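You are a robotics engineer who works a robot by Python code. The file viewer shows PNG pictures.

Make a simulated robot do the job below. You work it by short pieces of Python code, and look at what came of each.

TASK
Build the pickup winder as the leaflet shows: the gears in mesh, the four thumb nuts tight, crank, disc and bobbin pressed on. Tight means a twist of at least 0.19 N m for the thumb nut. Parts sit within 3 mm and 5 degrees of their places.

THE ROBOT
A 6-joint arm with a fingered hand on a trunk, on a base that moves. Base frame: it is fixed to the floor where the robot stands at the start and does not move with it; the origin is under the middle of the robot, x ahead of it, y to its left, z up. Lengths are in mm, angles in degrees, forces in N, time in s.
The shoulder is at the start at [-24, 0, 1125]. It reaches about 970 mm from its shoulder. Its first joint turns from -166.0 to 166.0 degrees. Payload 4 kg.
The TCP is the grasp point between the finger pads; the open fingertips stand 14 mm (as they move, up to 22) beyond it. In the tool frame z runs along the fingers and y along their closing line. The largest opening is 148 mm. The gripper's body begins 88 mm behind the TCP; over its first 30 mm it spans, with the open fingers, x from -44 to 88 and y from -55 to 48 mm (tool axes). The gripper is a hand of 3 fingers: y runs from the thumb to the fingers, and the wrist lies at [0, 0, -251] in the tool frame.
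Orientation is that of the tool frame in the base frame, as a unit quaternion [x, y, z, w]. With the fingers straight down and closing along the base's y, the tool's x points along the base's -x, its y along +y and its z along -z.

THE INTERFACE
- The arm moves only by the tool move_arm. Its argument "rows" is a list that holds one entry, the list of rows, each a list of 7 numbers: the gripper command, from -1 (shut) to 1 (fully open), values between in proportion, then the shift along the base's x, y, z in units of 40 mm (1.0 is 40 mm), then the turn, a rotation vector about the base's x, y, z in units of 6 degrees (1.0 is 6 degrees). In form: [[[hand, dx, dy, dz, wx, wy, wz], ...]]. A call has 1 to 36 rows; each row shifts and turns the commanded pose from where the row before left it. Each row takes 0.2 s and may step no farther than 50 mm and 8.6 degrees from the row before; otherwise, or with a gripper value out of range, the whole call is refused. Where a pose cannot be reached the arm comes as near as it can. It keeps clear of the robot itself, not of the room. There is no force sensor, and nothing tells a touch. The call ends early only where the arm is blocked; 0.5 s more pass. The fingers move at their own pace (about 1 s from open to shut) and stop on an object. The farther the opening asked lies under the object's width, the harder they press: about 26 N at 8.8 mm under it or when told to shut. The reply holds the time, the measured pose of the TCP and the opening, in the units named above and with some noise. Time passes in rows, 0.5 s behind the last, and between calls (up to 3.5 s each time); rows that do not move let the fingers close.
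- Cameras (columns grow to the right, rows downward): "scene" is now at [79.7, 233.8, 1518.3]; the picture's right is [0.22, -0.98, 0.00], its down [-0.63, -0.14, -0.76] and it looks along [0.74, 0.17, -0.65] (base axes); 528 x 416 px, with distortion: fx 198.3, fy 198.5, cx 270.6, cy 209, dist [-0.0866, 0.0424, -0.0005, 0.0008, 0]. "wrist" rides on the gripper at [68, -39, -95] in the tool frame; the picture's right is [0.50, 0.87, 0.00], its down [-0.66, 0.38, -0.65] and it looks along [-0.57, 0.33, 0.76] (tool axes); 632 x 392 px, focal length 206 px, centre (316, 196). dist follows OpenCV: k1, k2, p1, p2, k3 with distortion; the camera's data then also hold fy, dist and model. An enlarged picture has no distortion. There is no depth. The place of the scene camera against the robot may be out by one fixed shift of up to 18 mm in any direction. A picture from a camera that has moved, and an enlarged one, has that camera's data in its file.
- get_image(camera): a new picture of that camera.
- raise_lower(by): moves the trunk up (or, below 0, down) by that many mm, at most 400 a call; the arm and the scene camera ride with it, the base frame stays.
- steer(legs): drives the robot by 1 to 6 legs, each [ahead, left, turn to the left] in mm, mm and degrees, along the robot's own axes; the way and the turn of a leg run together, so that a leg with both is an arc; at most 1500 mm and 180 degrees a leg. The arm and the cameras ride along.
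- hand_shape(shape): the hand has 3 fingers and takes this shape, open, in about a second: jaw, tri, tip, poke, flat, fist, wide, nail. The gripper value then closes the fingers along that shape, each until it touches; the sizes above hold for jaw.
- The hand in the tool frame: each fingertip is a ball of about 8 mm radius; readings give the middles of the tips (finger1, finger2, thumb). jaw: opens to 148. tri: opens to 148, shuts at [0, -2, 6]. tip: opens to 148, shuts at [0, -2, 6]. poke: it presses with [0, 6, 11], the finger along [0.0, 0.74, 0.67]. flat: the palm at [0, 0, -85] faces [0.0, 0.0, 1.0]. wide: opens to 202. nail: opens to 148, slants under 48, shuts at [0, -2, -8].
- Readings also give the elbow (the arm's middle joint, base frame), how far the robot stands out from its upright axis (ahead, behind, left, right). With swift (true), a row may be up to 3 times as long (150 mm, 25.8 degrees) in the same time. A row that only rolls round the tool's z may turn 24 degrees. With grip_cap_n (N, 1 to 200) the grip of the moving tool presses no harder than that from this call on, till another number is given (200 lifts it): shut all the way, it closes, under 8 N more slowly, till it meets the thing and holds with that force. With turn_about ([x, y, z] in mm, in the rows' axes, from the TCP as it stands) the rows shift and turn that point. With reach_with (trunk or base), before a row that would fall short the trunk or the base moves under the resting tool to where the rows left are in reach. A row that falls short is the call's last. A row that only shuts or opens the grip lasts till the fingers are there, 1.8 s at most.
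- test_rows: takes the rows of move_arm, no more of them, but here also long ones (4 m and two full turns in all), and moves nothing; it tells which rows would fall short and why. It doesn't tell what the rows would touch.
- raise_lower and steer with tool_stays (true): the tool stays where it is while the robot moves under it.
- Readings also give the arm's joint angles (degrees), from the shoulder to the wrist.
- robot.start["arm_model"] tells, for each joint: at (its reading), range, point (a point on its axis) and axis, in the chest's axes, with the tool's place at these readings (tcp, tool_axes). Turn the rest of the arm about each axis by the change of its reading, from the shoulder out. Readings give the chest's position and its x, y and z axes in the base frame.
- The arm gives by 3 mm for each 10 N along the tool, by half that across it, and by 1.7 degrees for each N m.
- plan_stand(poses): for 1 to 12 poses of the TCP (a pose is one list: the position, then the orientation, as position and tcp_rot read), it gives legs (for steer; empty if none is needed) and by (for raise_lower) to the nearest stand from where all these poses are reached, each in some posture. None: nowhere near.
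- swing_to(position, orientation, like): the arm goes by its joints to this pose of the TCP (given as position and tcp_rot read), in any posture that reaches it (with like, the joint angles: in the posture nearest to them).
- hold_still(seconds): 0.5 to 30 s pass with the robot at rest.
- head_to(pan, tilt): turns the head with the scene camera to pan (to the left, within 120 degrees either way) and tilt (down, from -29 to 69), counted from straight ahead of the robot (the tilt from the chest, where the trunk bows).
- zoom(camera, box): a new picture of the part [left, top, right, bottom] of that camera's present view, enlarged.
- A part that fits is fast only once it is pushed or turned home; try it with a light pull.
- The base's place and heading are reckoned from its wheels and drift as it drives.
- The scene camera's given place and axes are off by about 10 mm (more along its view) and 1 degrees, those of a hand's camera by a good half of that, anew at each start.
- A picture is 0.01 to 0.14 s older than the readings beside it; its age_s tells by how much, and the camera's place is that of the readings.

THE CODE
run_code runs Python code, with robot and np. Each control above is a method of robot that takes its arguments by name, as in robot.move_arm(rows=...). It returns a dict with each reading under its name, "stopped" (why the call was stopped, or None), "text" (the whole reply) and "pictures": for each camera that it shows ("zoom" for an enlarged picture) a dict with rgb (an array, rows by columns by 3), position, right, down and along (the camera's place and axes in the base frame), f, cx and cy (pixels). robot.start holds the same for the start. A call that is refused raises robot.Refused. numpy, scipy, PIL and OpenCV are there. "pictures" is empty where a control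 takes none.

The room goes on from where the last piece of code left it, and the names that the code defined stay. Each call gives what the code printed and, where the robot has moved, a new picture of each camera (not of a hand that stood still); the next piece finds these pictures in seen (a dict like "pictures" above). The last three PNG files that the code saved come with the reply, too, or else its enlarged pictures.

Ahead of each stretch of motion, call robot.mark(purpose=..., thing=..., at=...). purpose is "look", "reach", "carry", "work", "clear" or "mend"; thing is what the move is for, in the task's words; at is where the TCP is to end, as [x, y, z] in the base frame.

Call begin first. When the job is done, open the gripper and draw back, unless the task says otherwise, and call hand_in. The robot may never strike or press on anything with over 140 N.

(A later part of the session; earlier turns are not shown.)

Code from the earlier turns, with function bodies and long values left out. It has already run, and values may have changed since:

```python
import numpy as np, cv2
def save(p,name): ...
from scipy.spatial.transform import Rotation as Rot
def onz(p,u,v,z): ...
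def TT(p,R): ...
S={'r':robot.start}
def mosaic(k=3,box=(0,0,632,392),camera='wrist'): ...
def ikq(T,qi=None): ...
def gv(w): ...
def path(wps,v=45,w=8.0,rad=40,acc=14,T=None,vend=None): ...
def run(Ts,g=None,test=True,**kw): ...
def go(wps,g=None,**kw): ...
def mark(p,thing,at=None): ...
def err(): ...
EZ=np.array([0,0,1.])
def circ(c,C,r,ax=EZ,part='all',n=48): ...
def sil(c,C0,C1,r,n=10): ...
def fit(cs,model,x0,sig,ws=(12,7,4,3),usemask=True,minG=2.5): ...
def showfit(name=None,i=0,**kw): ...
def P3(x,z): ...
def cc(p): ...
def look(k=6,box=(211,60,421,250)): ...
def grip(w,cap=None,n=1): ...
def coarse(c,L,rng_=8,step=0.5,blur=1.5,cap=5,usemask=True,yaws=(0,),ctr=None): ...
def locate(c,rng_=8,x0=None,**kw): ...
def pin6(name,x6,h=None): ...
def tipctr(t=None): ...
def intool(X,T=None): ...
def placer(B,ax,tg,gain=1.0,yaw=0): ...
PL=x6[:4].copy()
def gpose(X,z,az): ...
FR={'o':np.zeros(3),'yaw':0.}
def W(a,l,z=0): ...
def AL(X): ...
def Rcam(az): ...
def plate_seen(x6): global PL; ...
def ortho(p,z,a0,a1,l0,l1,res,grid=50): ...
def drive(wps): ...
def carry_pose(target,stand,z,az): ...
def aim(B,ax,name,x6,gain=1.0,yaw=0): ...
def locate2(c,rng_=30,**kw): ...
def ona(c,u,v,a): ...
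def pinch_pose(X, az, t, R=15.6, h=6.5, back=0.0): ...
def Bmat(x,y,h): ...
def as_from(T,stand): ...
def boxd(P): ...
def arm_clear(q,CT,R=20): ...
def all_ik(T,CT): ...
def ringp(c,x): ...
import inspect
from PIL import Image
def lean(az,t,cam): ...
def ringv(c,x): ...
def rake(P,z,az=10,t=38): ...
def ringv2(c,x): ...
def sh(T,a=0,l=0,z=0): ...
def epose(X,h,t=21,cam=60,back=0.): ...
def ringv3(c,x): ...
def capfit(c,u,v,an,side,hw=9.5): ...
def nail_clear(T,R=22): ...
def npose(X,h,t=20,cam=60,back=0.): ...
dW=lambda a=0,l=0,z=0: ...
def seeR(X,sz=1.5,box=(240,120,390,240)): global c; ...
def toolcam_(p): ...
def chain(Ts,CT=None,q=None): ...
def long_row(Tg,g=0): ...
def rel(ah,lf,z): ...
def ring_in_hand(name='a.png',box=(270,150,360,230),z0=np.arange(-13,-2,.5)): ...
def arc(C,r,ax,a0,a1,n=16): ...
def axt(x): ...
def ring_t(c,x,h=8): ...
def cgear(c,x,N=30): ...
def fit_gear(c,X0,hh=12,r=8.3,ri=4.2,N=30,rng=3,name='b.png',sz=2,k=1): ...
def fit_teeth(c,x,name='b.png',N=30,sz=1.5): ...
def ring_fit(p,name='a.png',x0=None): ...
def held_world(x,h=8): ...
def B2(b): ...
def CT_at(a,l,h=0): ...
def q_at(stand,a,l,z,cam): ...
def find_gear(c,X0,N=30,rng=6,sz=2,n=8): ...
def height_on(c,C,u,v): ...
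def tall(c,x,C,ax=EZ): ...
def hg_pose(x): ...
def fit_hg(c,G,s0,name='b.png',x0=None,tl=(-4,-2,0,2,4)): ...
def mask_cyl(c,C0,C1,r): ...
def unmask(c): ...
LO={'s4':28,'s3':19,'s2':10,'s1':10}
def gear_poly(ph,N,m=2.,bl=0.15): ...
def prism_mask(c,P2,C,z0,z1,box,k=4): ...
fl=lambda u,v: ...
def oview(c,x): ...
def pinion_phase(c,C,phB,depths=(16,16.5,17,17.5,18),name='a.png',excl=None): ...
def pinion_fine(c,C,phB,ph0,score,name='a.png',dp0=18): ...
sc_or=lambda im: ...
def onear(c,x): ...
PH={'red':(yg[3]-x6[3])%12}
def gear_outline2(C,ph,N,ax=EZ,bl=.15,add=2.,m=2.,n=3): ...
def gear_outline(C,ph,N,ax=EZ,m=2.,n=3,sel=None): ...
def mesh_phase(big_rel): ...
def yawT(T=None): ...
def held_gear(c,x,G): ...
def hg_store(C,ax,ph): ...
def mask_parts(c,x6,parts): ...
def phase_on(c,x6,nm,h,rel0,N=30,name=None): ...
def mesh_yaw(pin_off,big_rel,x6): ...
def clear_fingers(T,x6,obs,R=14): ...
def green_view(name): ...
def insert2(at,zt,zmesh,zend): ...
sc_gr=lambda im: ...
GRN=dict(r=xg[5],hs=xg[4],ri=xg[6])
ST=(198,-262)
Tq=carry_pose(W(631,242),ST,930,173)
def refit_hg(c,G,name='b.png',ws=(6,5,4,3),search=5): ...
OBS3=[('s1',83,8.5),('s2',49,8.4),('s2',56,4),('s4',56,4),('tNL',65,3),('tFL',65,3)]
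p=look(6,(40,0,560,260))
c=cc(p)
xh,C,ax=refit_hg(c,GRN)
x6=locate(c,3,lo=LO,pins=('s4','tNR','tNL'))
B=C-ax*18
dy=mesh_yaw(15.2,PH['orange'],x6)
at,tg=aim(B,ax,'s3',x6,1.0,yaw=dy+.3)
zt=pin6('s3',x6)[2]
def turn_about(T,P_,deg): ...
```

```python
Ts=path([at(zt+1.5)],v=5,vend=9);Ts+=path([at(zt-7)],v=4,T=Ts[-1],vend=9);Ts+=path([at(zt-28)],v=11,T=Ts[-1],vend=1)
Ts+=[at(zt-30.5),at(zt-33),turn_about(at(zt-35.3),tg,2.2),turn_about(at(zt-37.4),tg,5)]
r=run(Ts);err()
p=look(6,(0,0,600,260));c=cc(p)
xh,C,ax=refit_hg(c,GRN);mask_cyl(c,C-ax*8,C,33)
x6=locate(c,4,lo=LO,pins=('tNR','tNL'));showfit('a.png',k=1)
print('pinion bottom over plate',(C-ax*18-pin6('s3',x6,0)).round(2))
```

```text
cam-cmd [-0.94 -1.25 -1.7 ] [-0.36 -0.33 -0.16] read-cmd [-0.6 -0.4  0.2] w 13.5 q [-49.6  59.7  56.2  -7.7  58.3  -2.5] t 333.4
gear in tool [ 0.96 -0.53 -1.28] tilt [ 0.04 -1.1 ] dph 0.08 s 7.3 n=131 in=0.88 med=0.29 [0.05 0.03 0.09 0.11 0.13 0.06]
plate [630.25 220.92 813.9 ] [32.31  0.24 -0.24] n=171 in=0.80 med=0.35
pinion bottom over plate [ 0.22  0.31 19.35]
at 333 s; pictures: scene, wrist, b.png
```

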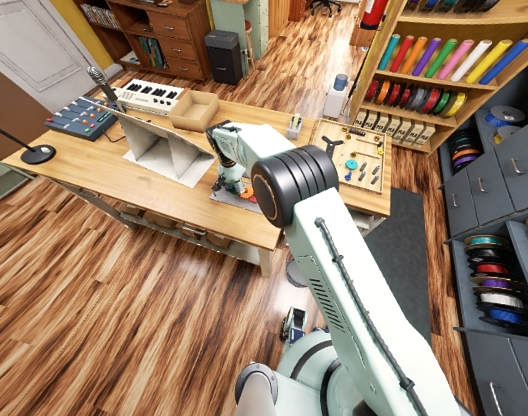

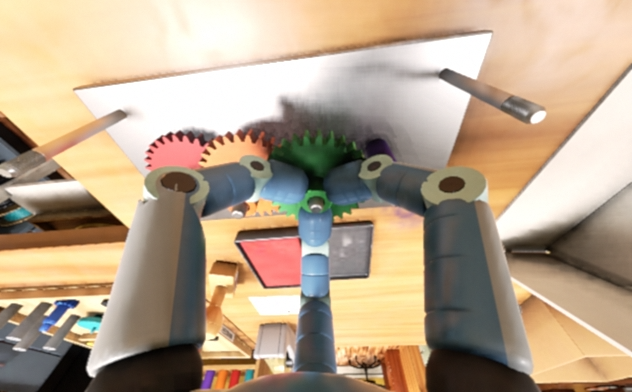

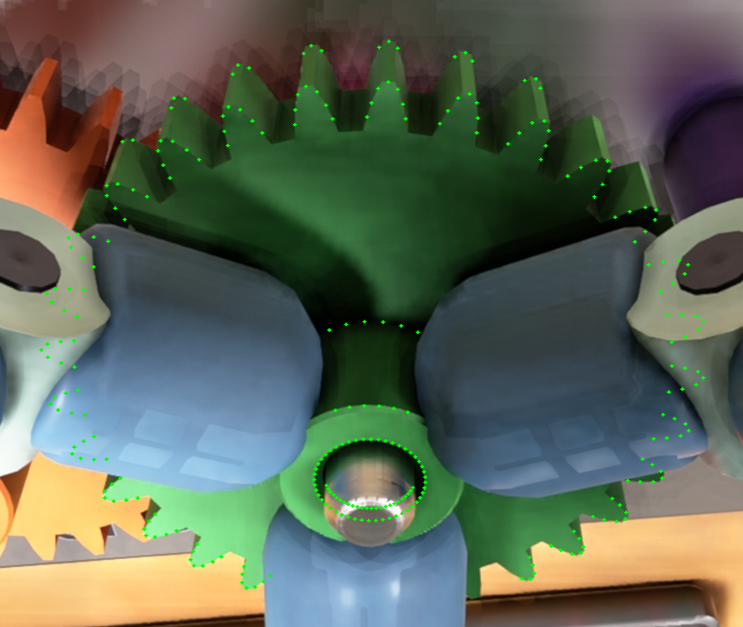

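```python
Tq=S['cmd'].copy();mark('clear','green gear',sh(Tq,0,0,70)[:3,3]);phg=(S['hg'][2]+yawT(Tq)-x6[3])%12
r=run([Tq,Tq],[gv(19),gv(26)])
r=go([sh(Tq,0,0,35),TT(P3(Tq[:3,3],915),Rcam(170))],v=22,rad=5)
p=look(6,(60,0,520,260));c=cc(p)
x6=locate(c,4,lo=LO,pins=('s4','tNR','tNL'));plate_seen(x6)
mask_parts(c,x6,[('s1',16,83,9),('s2',26,56,9),('s3',36,56,9)])
PH['green'],y=phase_on(c,x6,'s3',36,phg,name='a.png')
mask_parts(c,x6,[('s3',28,36,33)]);PH['orange'],y=phase_on(c,x6,'s2',26,PH['orange']-2)
b=S['r']['robot x, y, heading'];ST=tuple(AL([b[0],b[1],0])[:2]);print('base',np.round(ST),round(b[2]-24.8-FR['yaw'],1))
for nm,X_,cam in (('blue',W(858,-165,835),150),('s4',W(631,284,860),150),('s4',W(631,284,935),150)):print(nm,ikq(TT(X_,Rcam(cam)))[0].round(0))
print(mesh_phase(PH['green']))
ps=mosaic(6,(320,140,400,205),'scene');Image.fromarray(ortho(ps,812,800,1000,-330,-100,.3,50)).save('o.png')
```

```text
plate [630.9  220.9  814.16] [32.36  0.22 -0.34] n=259 in=0.83 med=0.39
s3 offset [ 0.15 -0.02 -0.9 ] rel phase 4.23 n=206 in=0.94 med=0.23
s2 offset [ 0.27 -0.06 -0.65] rel phase 8.42 n=80 in=0.88 med=0.25
base [ 201. -258.] -1.5
blue [ -9.  62.  48.  -1.  62. -21.]
s4 [-52.  69.  36.  -7.  70.  22.]
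s4 [-52.  64.  34.  -6.  78.  22.]
19.42168066519423
at 336 s; pictures: scene, wrist, a.png, o.png
```

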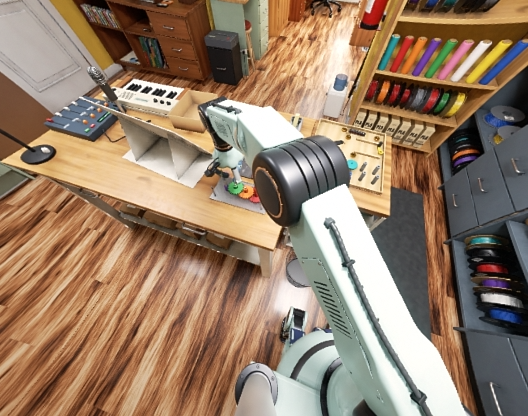

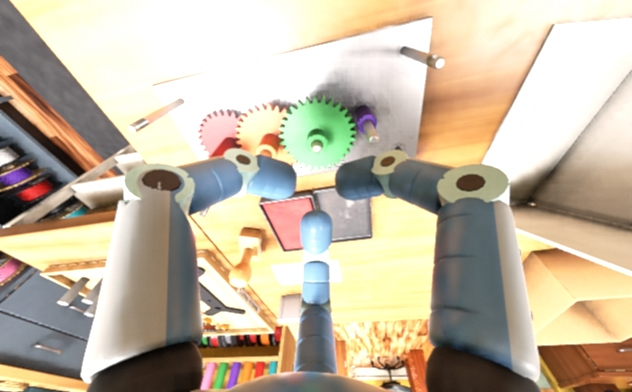

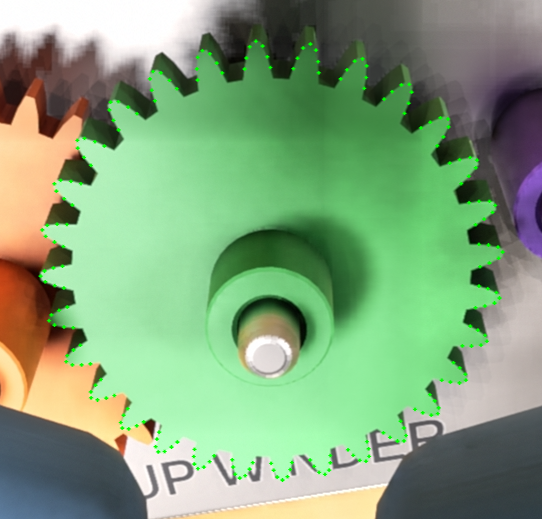

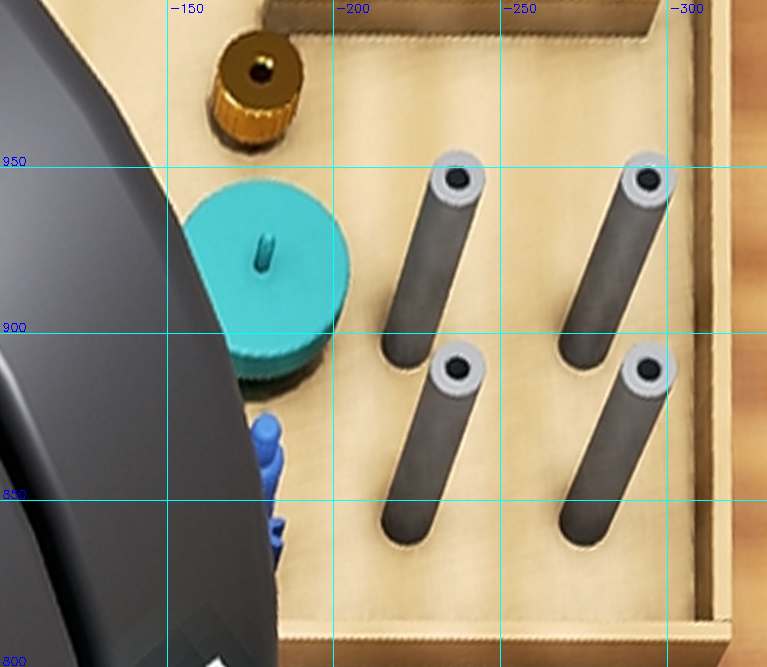

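```python
mark('reach','blue pinion',W(858,-166,826))
Tq=TT(W(856,-166,893),Rcam(150))
r=go([TT(W(690,140,925),Rcam(163)),Tq],g=gv(30),v=45,rad=120)
p=look(6,(230,50,410,200));c=cc(p);save(p,'a.png')
```

```text
at 339 s; pictures: scene, wrist, a.png
```

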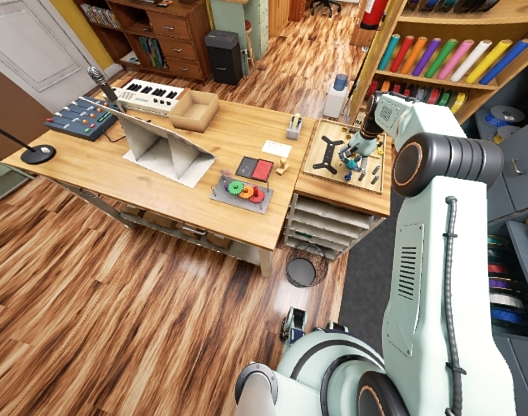

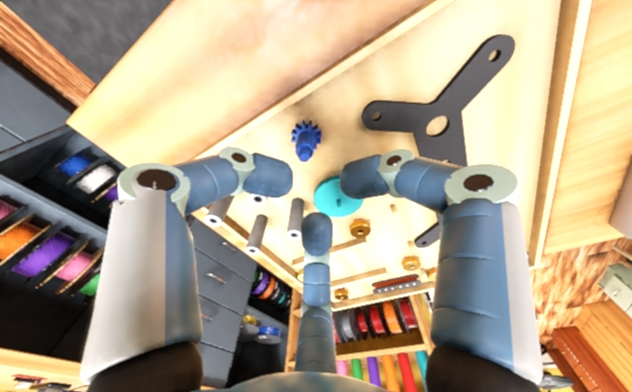

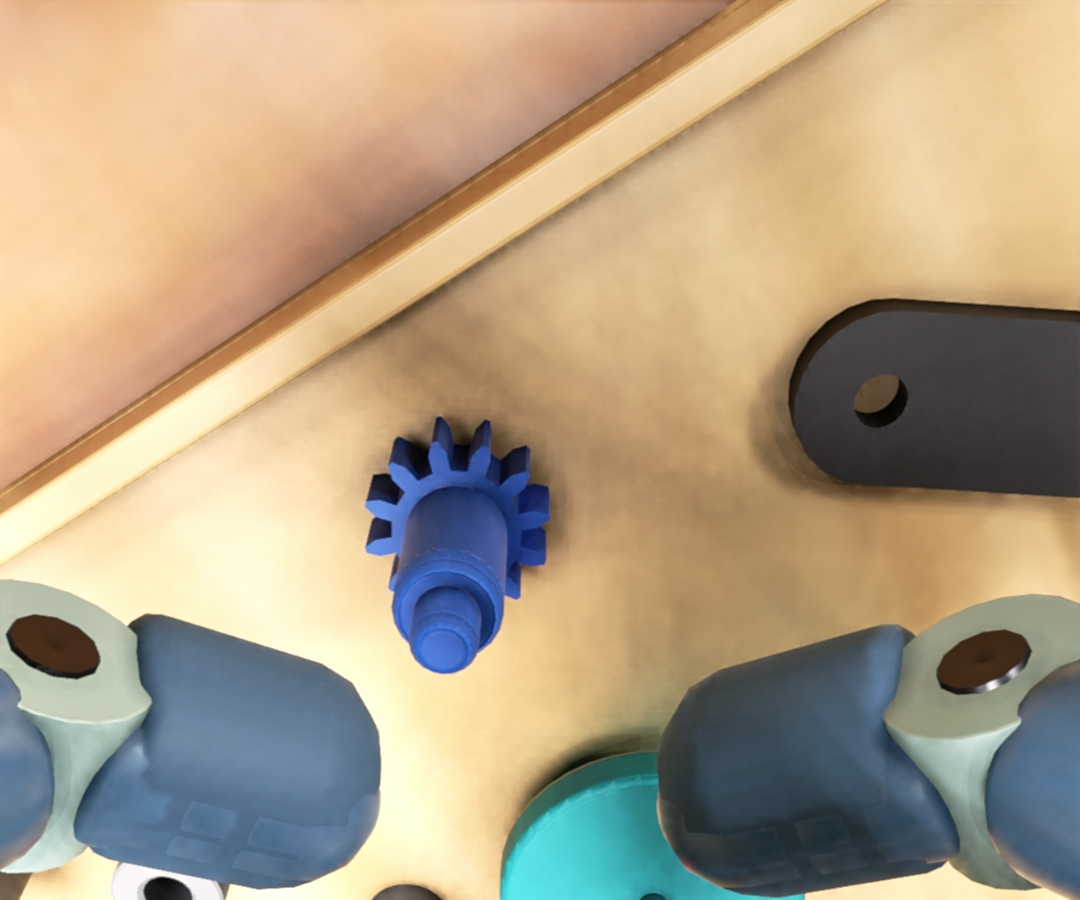

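```python
X0=onz(c,457,533,815.7);d=c['position']-X0;d[2]=0;d/=np.linalg.norm(d)
def bview(c,x,K):
    C=np.array(x[:3]);P_,T_=gear_outline(C,x[3],12);r,hs,rs,ht=x[4:8]
    return [(P_[K],T_[K]),sil(c,C+EZ*3,C+EZ*(hs-3),r,12),circ(c,C,r,EZ,(-70,70)),circ(c,C+EZ*ht,3.5),sil(c,C+EZ*(hs+2),C+EZ*(ht-3),rs,6),circ(c,C+EZ*hs,rs,EZ,(-70,70)),circ(c,C+EZ*(hs-1.5),r,EZ,(100,130),12),circ(c,C+EZ*(hs-1.5),r,EZ,(230,260),12)]
best=None
for ph in np.arange(0,30,2.):
    P_,T_=gear_outline(X0,ph,12);K_=((P_-X0)@d>-5);s,dd,_=coarse(c,[(P_[K_],T_[K_])],3,.3,blur=1.2)
    if best is None or s>best[0]:best=(s,dd,ph,K_)
Cb=X0+best[1];print(height_on(c,Cb,443,650),height_on(c,Cb,447,611))
xb=fit(c,lambda c,x:bview(c,x,best[3]),[*Cb,best[2],7.5,height_on(c,Cb,447,611)[0],5,height_on(c,Cb,443,650)[0]],[3,3,.5,3,.6,2,.3,2],ws=(6,4,3,3),minG=1);print(AL(xb[:3]),xb[3:].round(2),S['q']);showfit('a.png',k=3)
need=mesh_phase(PH['green']);dl=(need-(xb[3]-PL[3])+15)%30-15;CAZ=150-dl;print(need,dl,CAZ)
```

```text
(np.float64(34.08913793649014), np.float64(0.05203831760691504)) (np.float64(23.86419897356467), np.float64(0.12527363840867153))
[ 855.473 -177.525  816.266] [12.49  7.47 25.    4.52 34.34] n=196 in=0.78 med=0.41
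19.42168066519423 9.290997713961808 140.70900228603819
at 339 s; pictures: a.png
```

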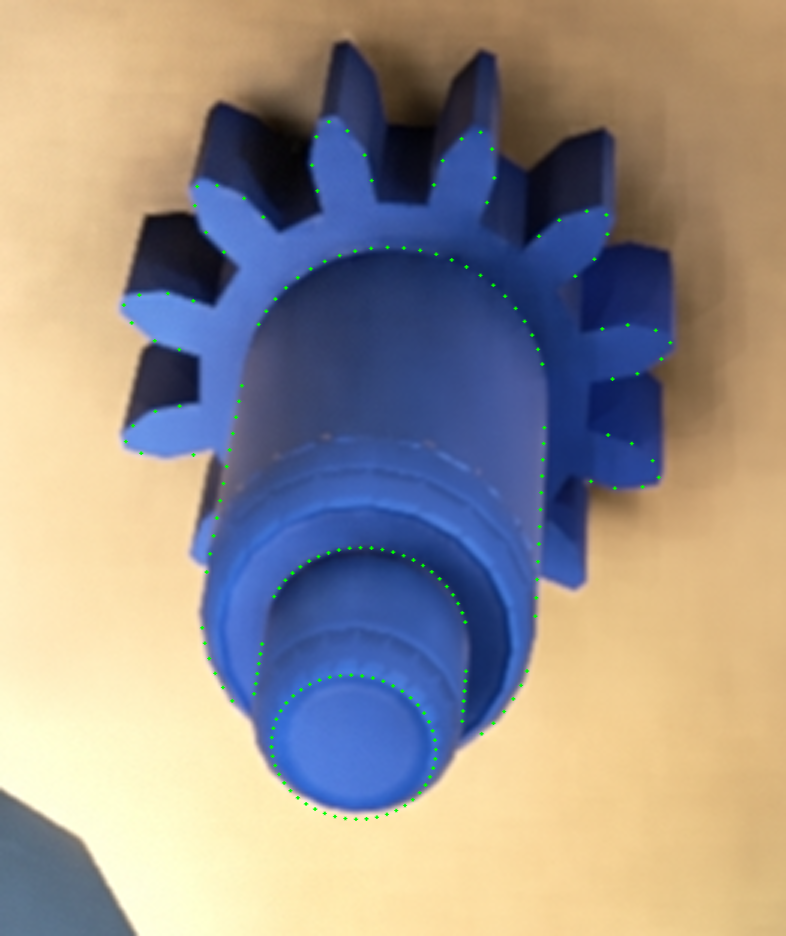

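```python
BLU=dict(N=12,r=7.47,hs=25.,rs=4.52,ht=34.2,rtop=3.2);XG=xb[:3].copy()
Tg=gpose(XG,XG[2]+16.5-8.3,CAZ)
r=go([sh(Tg,0,0,32),Tg],g=gv(28),v=20,rad=12)
p=look(6,(240,100,390,250));c=cc(p)
s,dd,_=coarse(c,bview(c,xb,best[3]),2.5,.25,blur=1.2);x0=xb.copy();x0[:3]+=dd
y=fit(c,lambda c,x:bview(c,x,best[3]),x0,[3,3,1,2,.01,.01,.01,.01],ws=(5,4,3),minG=1);print('off',intool(y[:3]+EZ*16.5).round(1),y[3],S['q'])
assert np.linalg.norm(intool(y[:3]+EZ*16.5)-[0,0,-8.3])<2.5
r=grip(None,6);hg_store(y[:3],EZ,y[3])
mark('carry','blue pinion')
r=go([sh(S['cmd'],0,0,25)],v=10,acc=4)
p=look(6,(240,100,390,250));c=cc(p);xh,C,ax=refit_hg(c,BLU,ws=(8,6,4,3));showfit('b.png',k=2)
```

```text
off [  0.5   1.2 -10.3] 12.522203054534938 n=119 in=0.69 med=0.38
w 11.6 [[11.0, 6.4, -8.0], [-11.6, 6.2, -8.7], [0.3, -13.9, -9.1]] t 342.0
gear in tool [ 0.61 -0.72  5.51] tilt [ 5.41 -0.35] dph -1.61 s 14.2 n=42 in=0.69 med=0.56 [0.46 0.11 0.58 0.83 0.62 0.77]
at 343 s; pictures: scene, wrist, b.png
```

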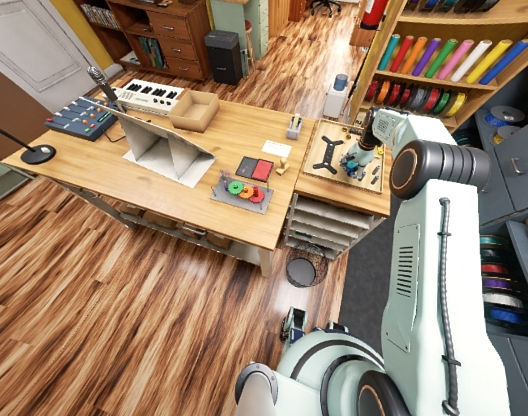

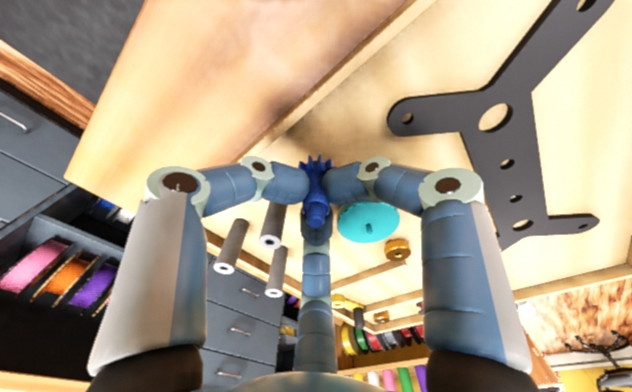

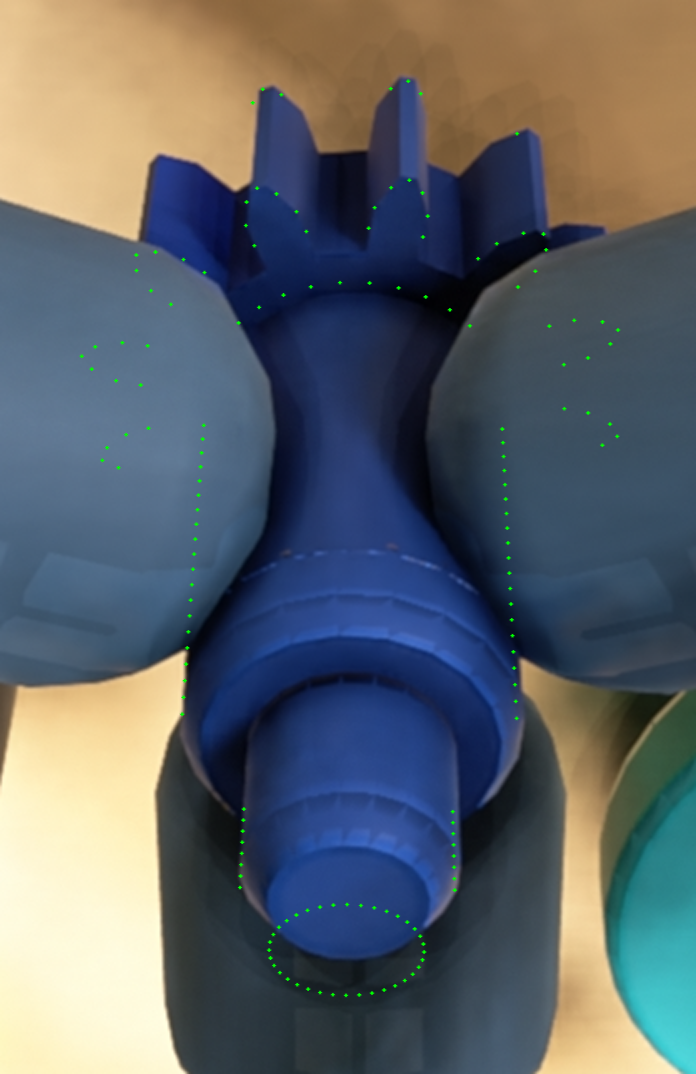

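```python
def held_blue(c,x,G):
    C,ax=hg_pose(x);P_,T_=gear_outline(C,x[5],12,ax,n=4);r,hs,rs,ht=G['r'],G['hs'],G['rs'],G['ht']
    if G.get('Kc') is not c or G.get('Kph')!=round(x[5]/6):
        if G.get('Kc') is not c or not G.get('lock'):
            d=c['position']-C;d[2]=0;d/=np.linalg.norm(d);rr=np.linalg.norm(P_-C,axis=1);cs=((P_-C)@d)/rr
            G['K']=cs>0.85;G['Kb']=((cs>0.9)&(rr>12))|((cs>0.6)&(rr>13));G['Kc']=c;G['Kph']=round(x[5]/6)
    return [(np.vstack([P_[G['K']],P_[G['Kb']]-ax*8]),np.vstack([T_[G['K']],T_[G['Kb']]])),circ(c,C,r,ax,(-28,28),16),circ(c,C+ax*hs,x[6],ax,(-80,80),30),circ(c,C+ax*hs,rs,ax,(-70,70),24),circ(c,C+ax*ht,x[7],ax,n=36),sil(c,C+ax*(hs+2),C+ax*(ht-2.5),rs,8),sil(c,C+ax*(hs-4.5),C+ax*(hs-1.8),r,5)]
def fit_blue(c,name='b.png',G=BLU,search=8):
    Ct,axt_,pht=S['hg'];o=(S['cmd']@np.r_[tipctr()[0],1])[:3];S['ztips']=o[2];res=[];d=c['position']-o;d[2]=0;d/=np.linalg.norm(d);G['lock']=False
    for s0 in np.arange(12,20,.7):
        for tl in (-4,-2,0,2,4):
            x=np.r_[o[:2],s0,tl*d[:2],pht+yawT(),6.6,3.25];s_,dd,_=coarse(c,held_blue(c,x,G)[1:],.9,.3,usemask=False,blur=1);x[:2]+=dd[:2];res.append((s_,x))
    res.sort(key=lambda t:-t[0]);out=[]
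    for s_,x0 in res[:3]:
        G['lock']=False;bb=None
        for dp in np.arange(-search,search+.1,1):
            x=x0.copy();x[5]+=dp;G['Kc']=None;s2,_,_=coarse(c,held_blue(c,x,G)[:1],.3,.3,usemask=False,blur=1)
            if bb is None or s2>bb[0]:bb=(s2,x)
        G['Kc']=None;held_blue(c,bb[1],G);G['lock']=True
        x=fit(c,lambda c,x:held_blue(c,x,G),bb[1],[.4,.4,1.5,3,3,3,.3,.2],ws=(5,4,3,3),usemask=False,minG=0.5);out.append((float(S['q'].split('med=')[1]),x,S['fit'],S['q'],S['sd']))
    out.sort(key=lambda t:t[0]);_,x,S['fit'],q_,sd=out[0];C,ax=hg_pose(x)
    print('blue in tool',intool(C).round(2),'tilt',x[3:5].round(2),'dph',(x[5]-pht-yawT()).round(2),'s',x[2].round(1),x[6:].round(2),q_,sd[:6].round(2));showfit(name,k=2);hg_store(C,ax,x[5]);return x,C,ax
hg_store(y[:3]+EZ*25,EZ,y[3])
xh,C,ax=fit_blue(c)
```

```text
blue in tool [-0.34  0.13  5.47] tilt [-1.81  0.37] dph -0.36 s 14.1 [6.43 3.29] n=125 in=0.88 med=0.26 [0.18 0.06 0.24 0.25 0.17 0.5 ]
at 343 s; pictures: b.png
```

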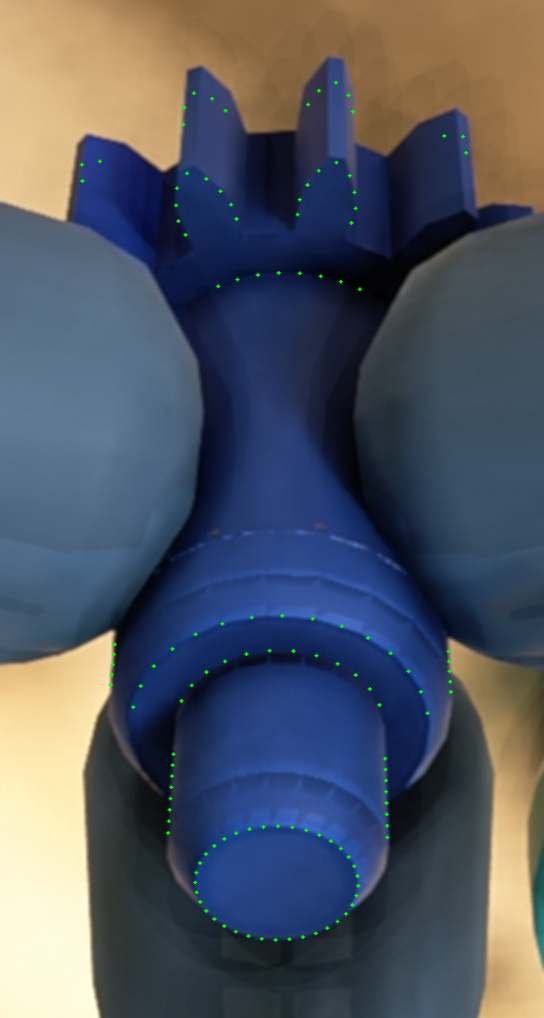

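```python
src=inspect.getsource(held_blue).replace('-ax*8','-ax*10');exec(src)
BLU.update(r=7.42,hs=24.7,rs=4.5,ht=33.8)
xh,C,ax=fit_blue(c,'a.png')
Th=TT(W(632,282,915),Rcam(150));mark('carry','blue pinion',W(631,284,857))
r=go([sh(S['cmd'],-15,25,55),Th],v=32,acc=8,rad=50);err()
p=look(6,(100,0,520,250));c=cc(p)
xh,C,ax=fit_blue(c);mask_cyl(c,C-ax*10,C,15)
x6=locate(c,6,lo=LO,pins=('s4','tNR','tNL','tFL'));showfit('c.png',k=1)
mask_parts(c,x6,[('s1',16,83,9),('s2',26,56,9),('s3',36,56,9),('s4',0,56,8)])
PH['green'],y=phase_on(c,x6,'s3',36,PH['green'])
dy=mesh_yaw(0,PH['green'],x6);print('yaw needed',dy)
```

```text
blue in tool [-0.04 -0.12  5.12] tilt [-1.1   0.38] dph -0.34 s 13.7 [6.45 3.32] n=131 in=0.89 med=0.27 [0.21 0.07 0.27 0.23 0.17 0.47]
cam-cmd [-0.88 -1.71 -0.62] [-0.3  -0.13  0.02] read-cmd [-2.2 -1.8  1.3] w 11.9 q [-52.3  63.7  36.9  -6.7  74.8  22.4] t 347.8
blue in tool [ 0.28 -0.05  5.34] tilt [ 0.84 -0.12] dph 0.69 s 14.2 [6.46 3.3 ] n=128 in=0.83 med=0.26 [0.21 0.06 0.25 0.24 0.21 0.57]
plate [631.3  221.78 813.92] [32.14 -0.1  -0.14] n=223 in=0.74 med=0.52
s3 offset [ 0.1  -0.26 -0.43] rel phase 4.32 n=91 in=0.96 med=0.22
yaw needed -0.46495741698330306
at 348 s; pictures: scene, wrist, a.png, b.png, c.png
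```

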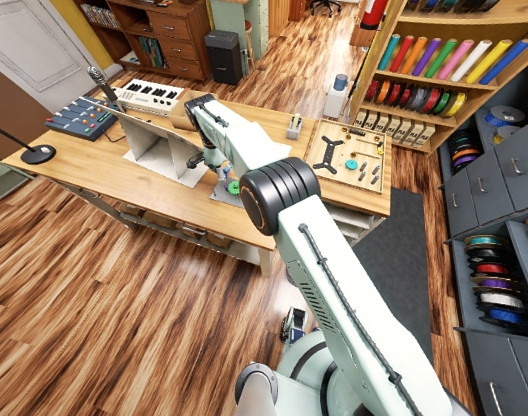

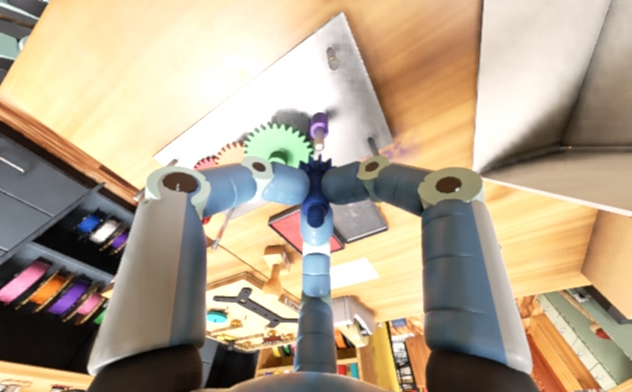

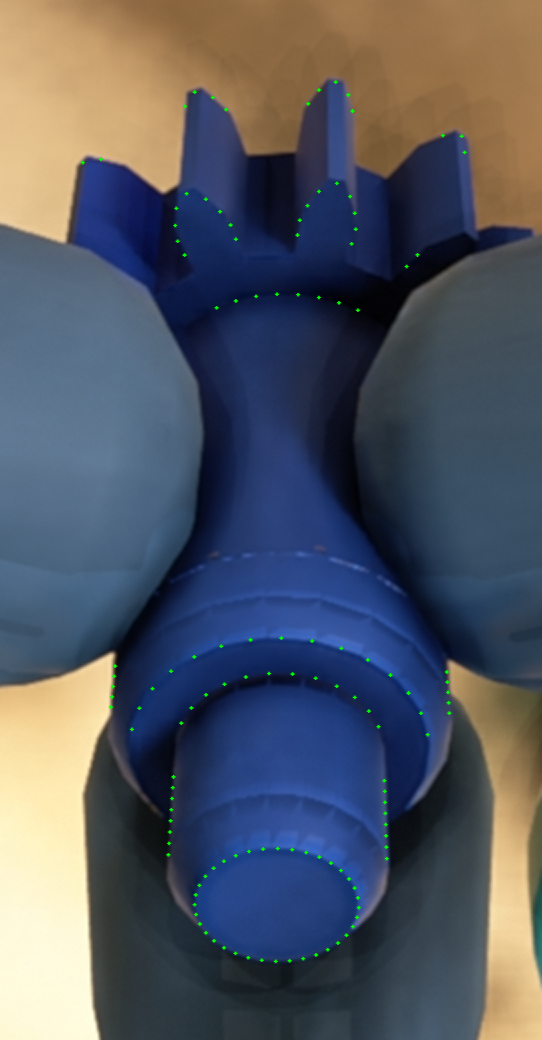

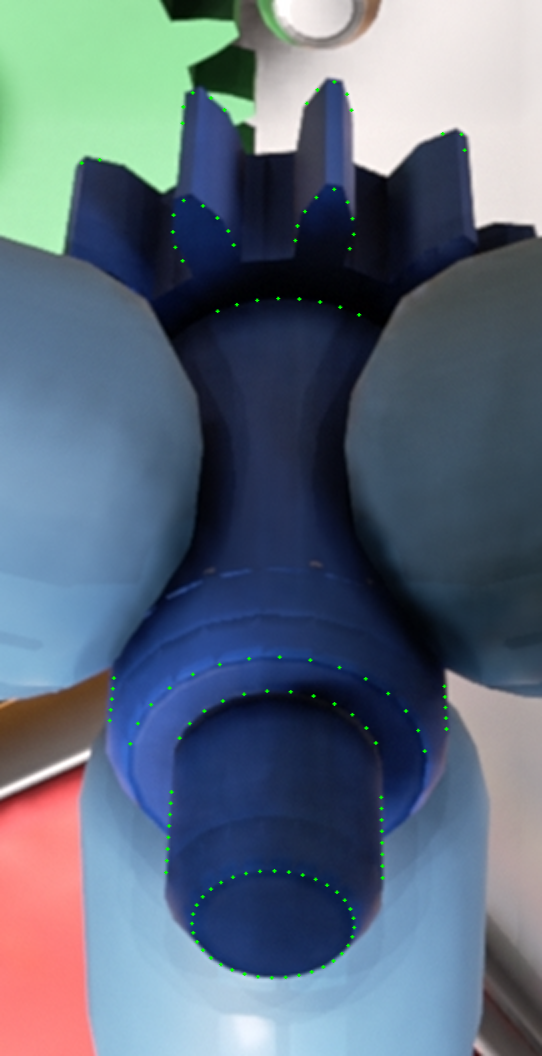

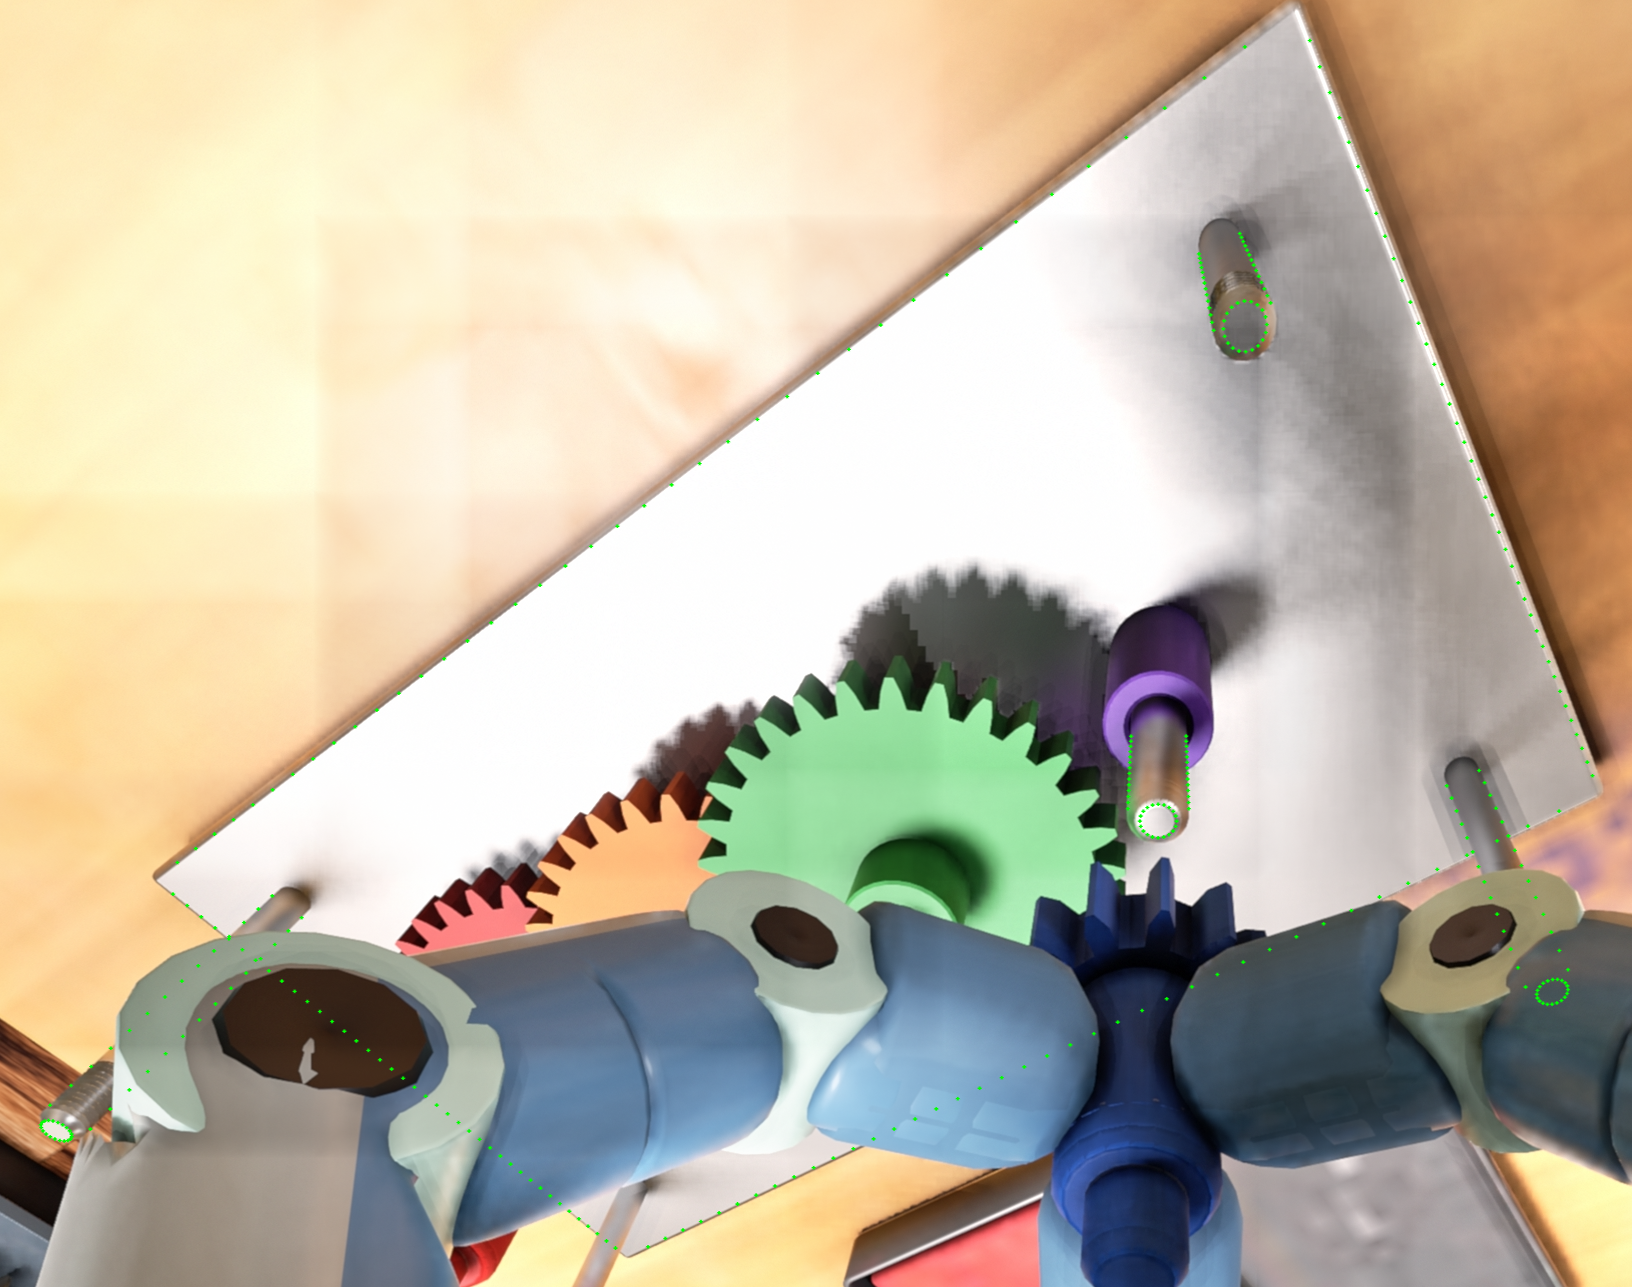

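```python
plate_seen(x6)
B=C-ax*10;at,tg=aim(B,ax,'s4',x6,0.8,yaw=dy);zt=pin6('s4',x6)[2]
r=go([at(zt+6)],v=15,acc=5)
p=look(6,(100,0,520,250));c=cc(p)
xh,C,ax=fit_blue(c);mask_cyl(c,C-ax*10,C,15)
x6=locate(c,3,lo=LO,pins=('s4','tNR','tNL','tFL'))
B=C-ax*10;dy=mesh_yaw(0,PH['green'],x6);at,tg=aim(B,ax,'s4',x6,0.6,yaw=dy);zt=pin6('s4',x6)[2];print('off',(tg-B).round(2),dy)
assert np.linalg.norm((tg-B)[:2])<2.5 and abs(dy)<3
r=insert2(at,zt,zt-20,zt-27.5);err()
p=look(6,(100,0,520,250));c=cc(p)
xh,C,ax=fit_blue(c);mask_cyl(c,C-ax*10,C,15)
x6=locate(c,3,lo=LO,pins=('tNR','tNL','tFL'));showfit('c.png',k=1)
print('pinion bottom over plate',(C-ax*10-pin6('s4',x6,0)).round(2))
```

```text
blue in tool [-0.65  0.36  5.19] tilt [-2.06  0.17] dph -3.53 s 14.0 [6.52 3.24] n=129 in=0.78 med=0.35 [0.2  0.07 0.26 0.3  0.25 0.77]
plate [630.81 221.89 814.19] [32.5   0.14 -0.09] n=162 in=0.60 med=0.71
off [-1.89  0.28 -5.64] 3.8916314032505426
Traceback (most recent call last):
  File "code185", line 8, in <module>
    assert np.linalg.norm((tg-B)[:2])<2.5 and abs(dy)<3
           ^^^^^^^^^^^^^^^^^^^^^^^^^^^^^^^^^^^^^^^^^^^^
AssertionError
at 349 s; pictures: scene, wrist, b.png
```

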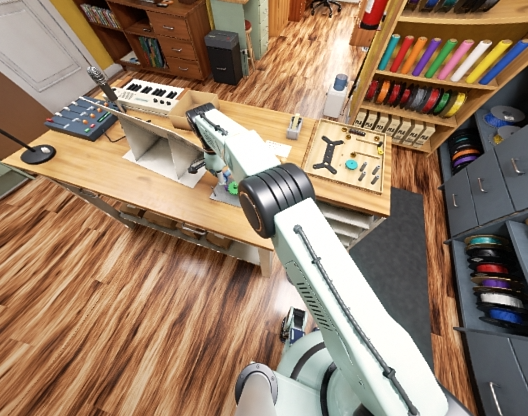

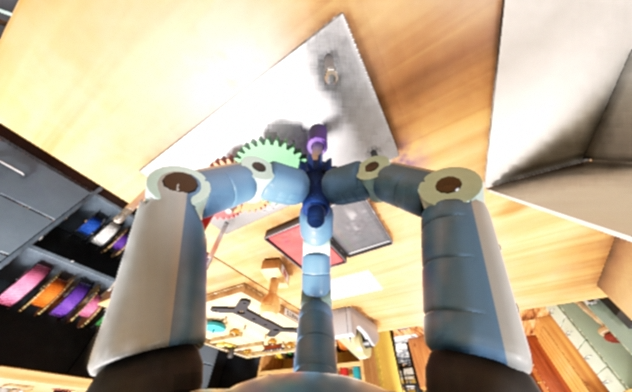

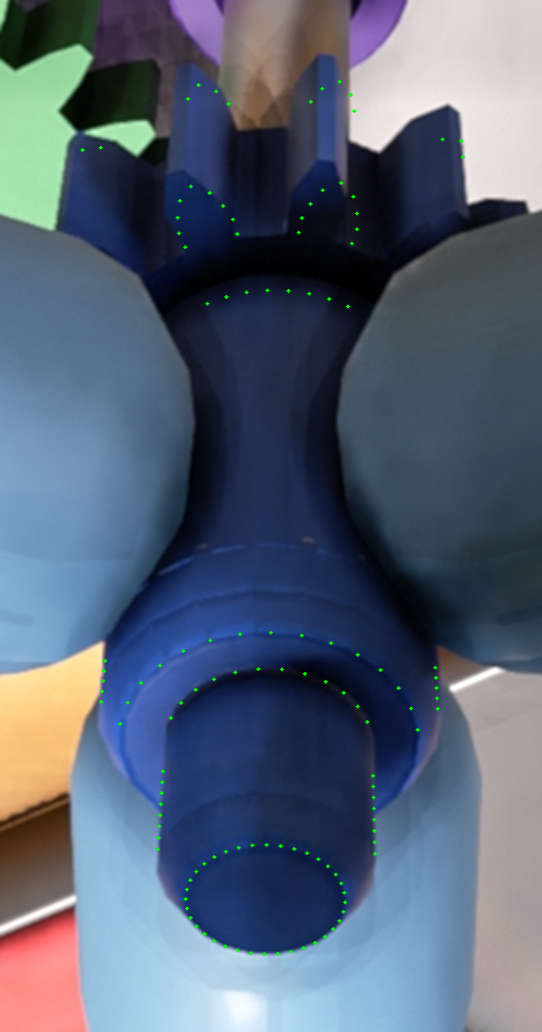

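```python
def refit_blue(c,name='b.png',G=BLU):
    Ct,axt_,pht=S['hg'];C=(S['cmd']@np.r_[Ct,1])[:3];ax=S['cmd'][:3,:3]@axt_;o=(S['cmd']@np.r_[tipctr()[0],1])[:3];S['ztips']=o[2]
    s=(o[2]-C[2])/ax[2];P_=C+ax*s;x0=np.r_[P_[:2],s,np.degrees(ax[:2]/ax[2]),pht+yawT(),6.46,3.3];G['lock']=False;G['Kc']=None;held_blue(c,x0,G);G['lock']=True
    s_,dd,_=coarse(c,held_blue(c,x0,G),1.2,.15,usemask=False,blur=1);x0[:2]+=dd[:2]
    x=fit(c,lambda c,x:held_blue(c,x,G),x0,[.5,.5,1,2,2,2,.05,.05],ws=(6,5,4,3),usemask=False,minG=0.5);C,ax=hg_pose(x)
    print('blue in tool',intool(C).round(2),'tilt',x[3:5].round(2),'dph',(x[5]-x0[5]).round(2),'s',x[2].round(1),S['q'],S['sd'][:6].round(2));showfit(name,k=2);hg_store(C,ax,x[5]);return x,C,ax
S['hg']=(np.array([.28,-.05,5.34]),S['cmd'][:3,:3].T@EZ,S['hg'][2]+3.53)
xh,C,ax=refit_blue(c)
x6=locate(c,3,lo=LO,pins=('tNR','tNL','tFL'));showfit('c.png',k=1)
B=C-ax*10;dy=mesh_yaw(0,PH['green'],x6);at,tg=aim(B,ax,'s4',x6,0.6,yaw=dy);zt=pin6('s4',x6)[2];print('off',(tg-B).round(2),dy)
```

```text
blue in tool [ 0.37 -0.06  5.27] tilt [ 0.04 -0.07] dph 0.07 s 14.1 n=131 in=0.85 med=0.34 [0.19 0.05 0.23 0.22 0.19 0.52]
plate [630.83 221.91 814.12] [32.51  0.14 -0.07] n=151 in=0.67 med=0.69
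off [-0.42  0.14 -5.61] 0.313717865480875
at 349 s; pictures: b.png, c.png
```

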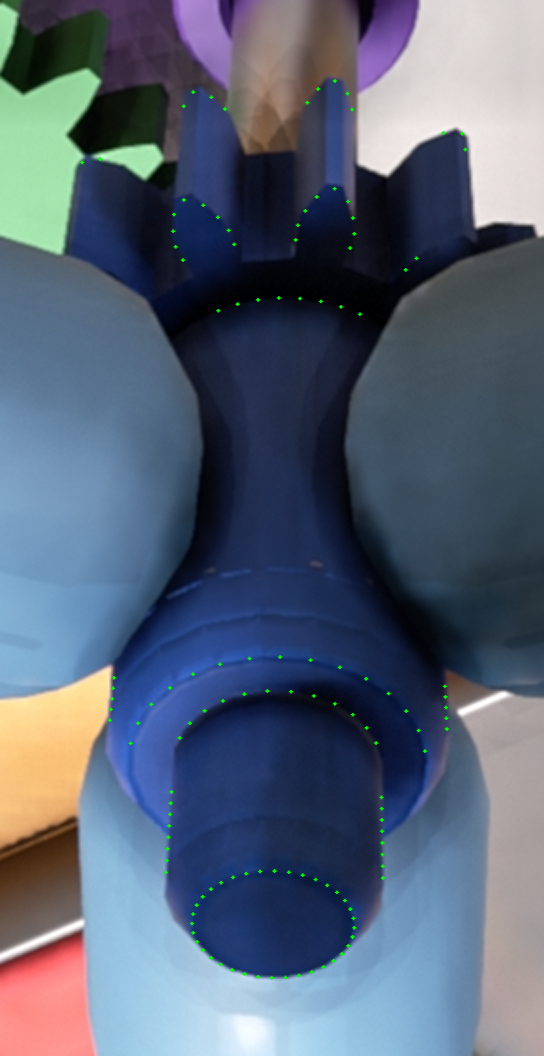

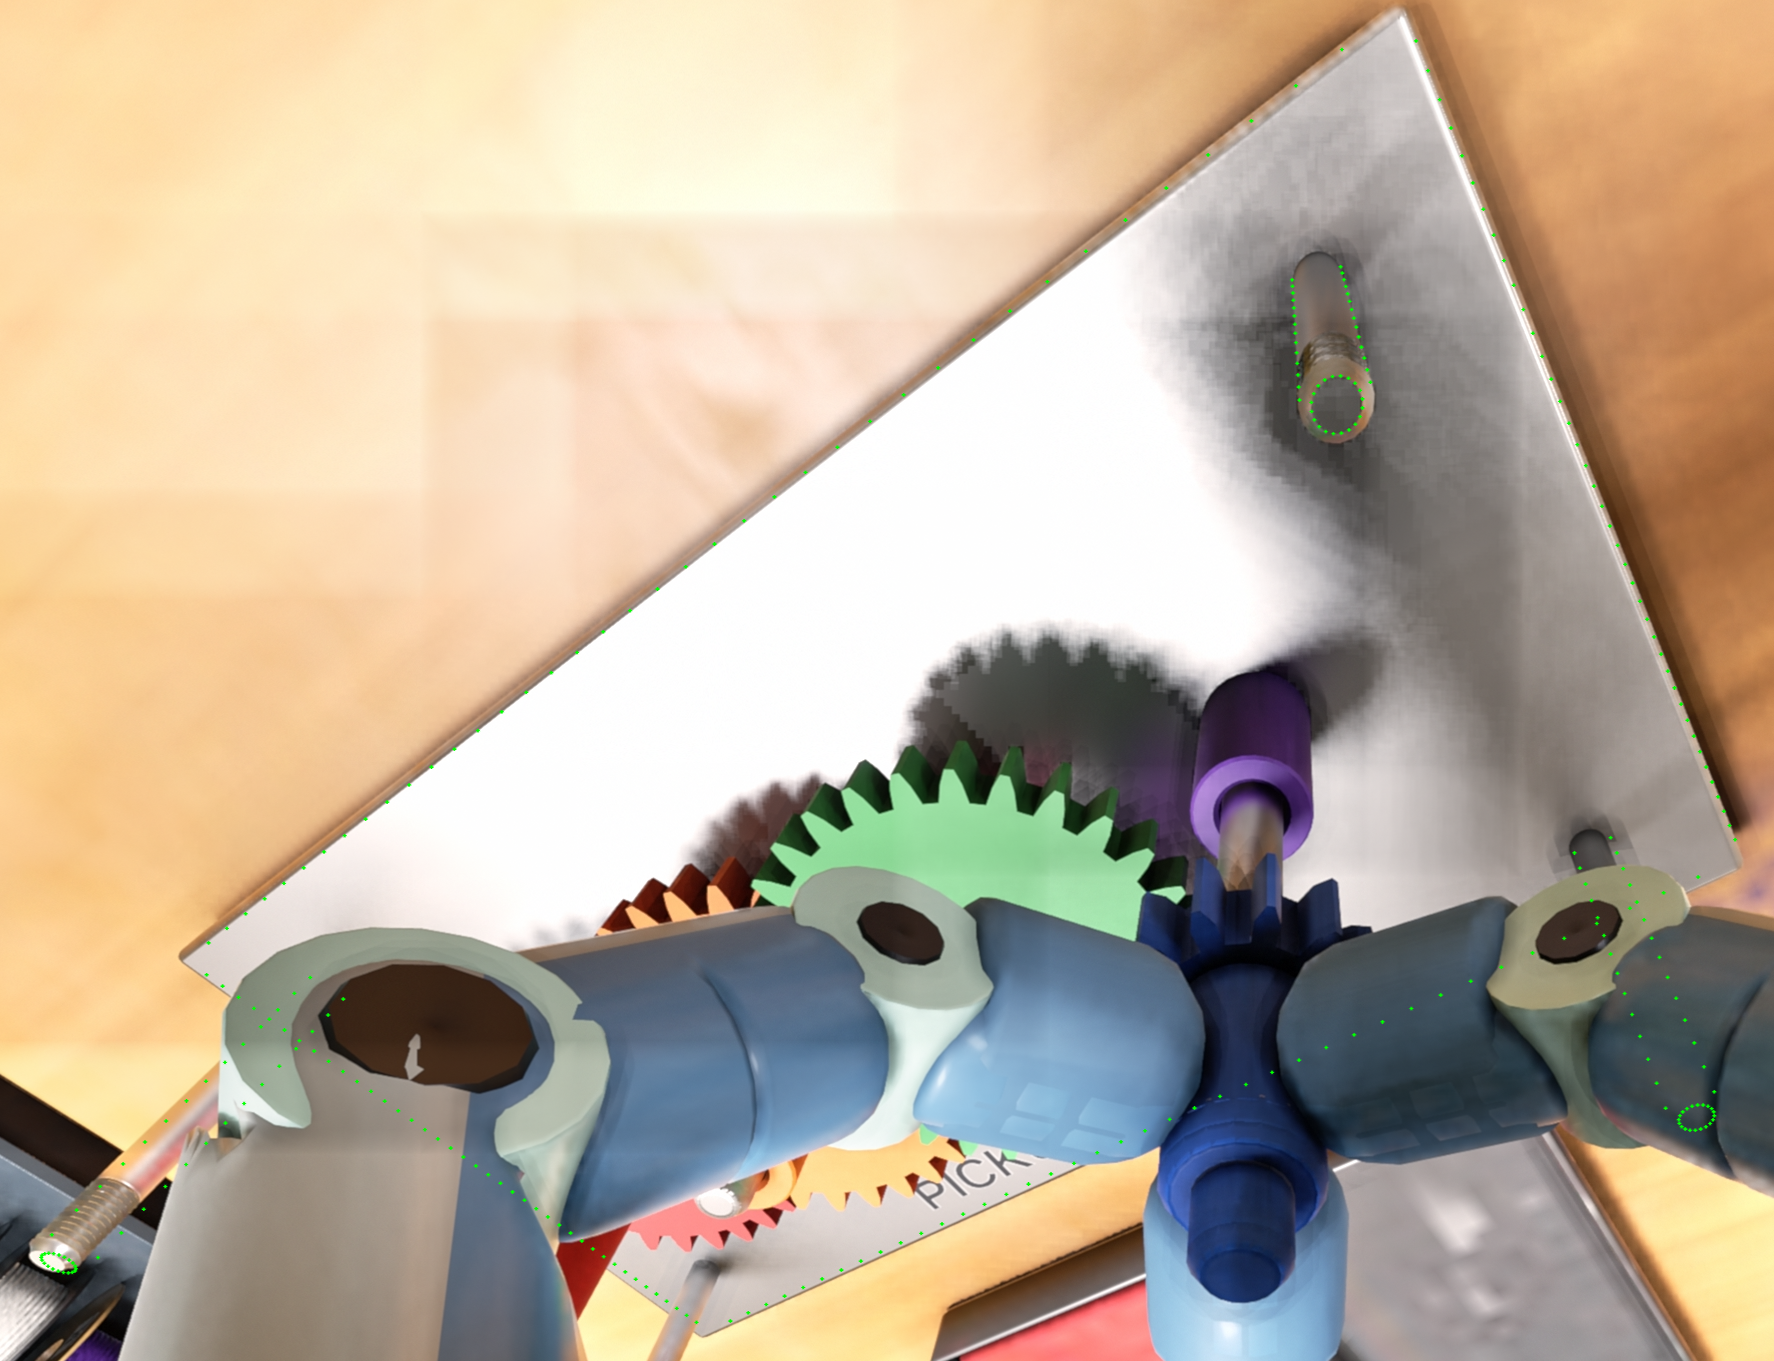

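```python
at=placer(B,ax,B+(tg-B)*[.6,.6,1],0.5,0.1)
r=insert2(at,zt,zt-20,zt-27.3);err()
p=look(6,(60,0,520,250));c=cc(p)
xh,C,ax=refit_blue(c);mask_cyl(c,C-ax*10,C,15)
x6=locate(c,3,lo=LO,pins=('tNR','tNL','tFL'));showfit('c.png',k=1)
print('pinion bottom over plate',(C-ax*10-pin6('s4',x6,0)).round(2))
```

```text
cam-cmd [-0.78 -1.48 -0.43] [-0.39  0.38 -0.12] read-cmd [-1.2 -0.8  1. ] w 12.0 q [-52.1  68.9  35.6  -7.2  71.3  23.3] t 351.4
blue in tool [-0.43 -0.05  4.88] tilt [-1.86  0.7 ] dph -0.11 s 13.7 n=131 in=0.83 med=0.36 [0.19 0.05 0.24 0.22 0.17 0.48]
plate [630.42 221.97 813.23] [32.68  0.01 -0.2 ] n=152 in=0.57 med=0.80
pinion bottom over plate [ 1.74 -0.46 30.13]
at 351 s; pictures: scene, wrist, b.png
```

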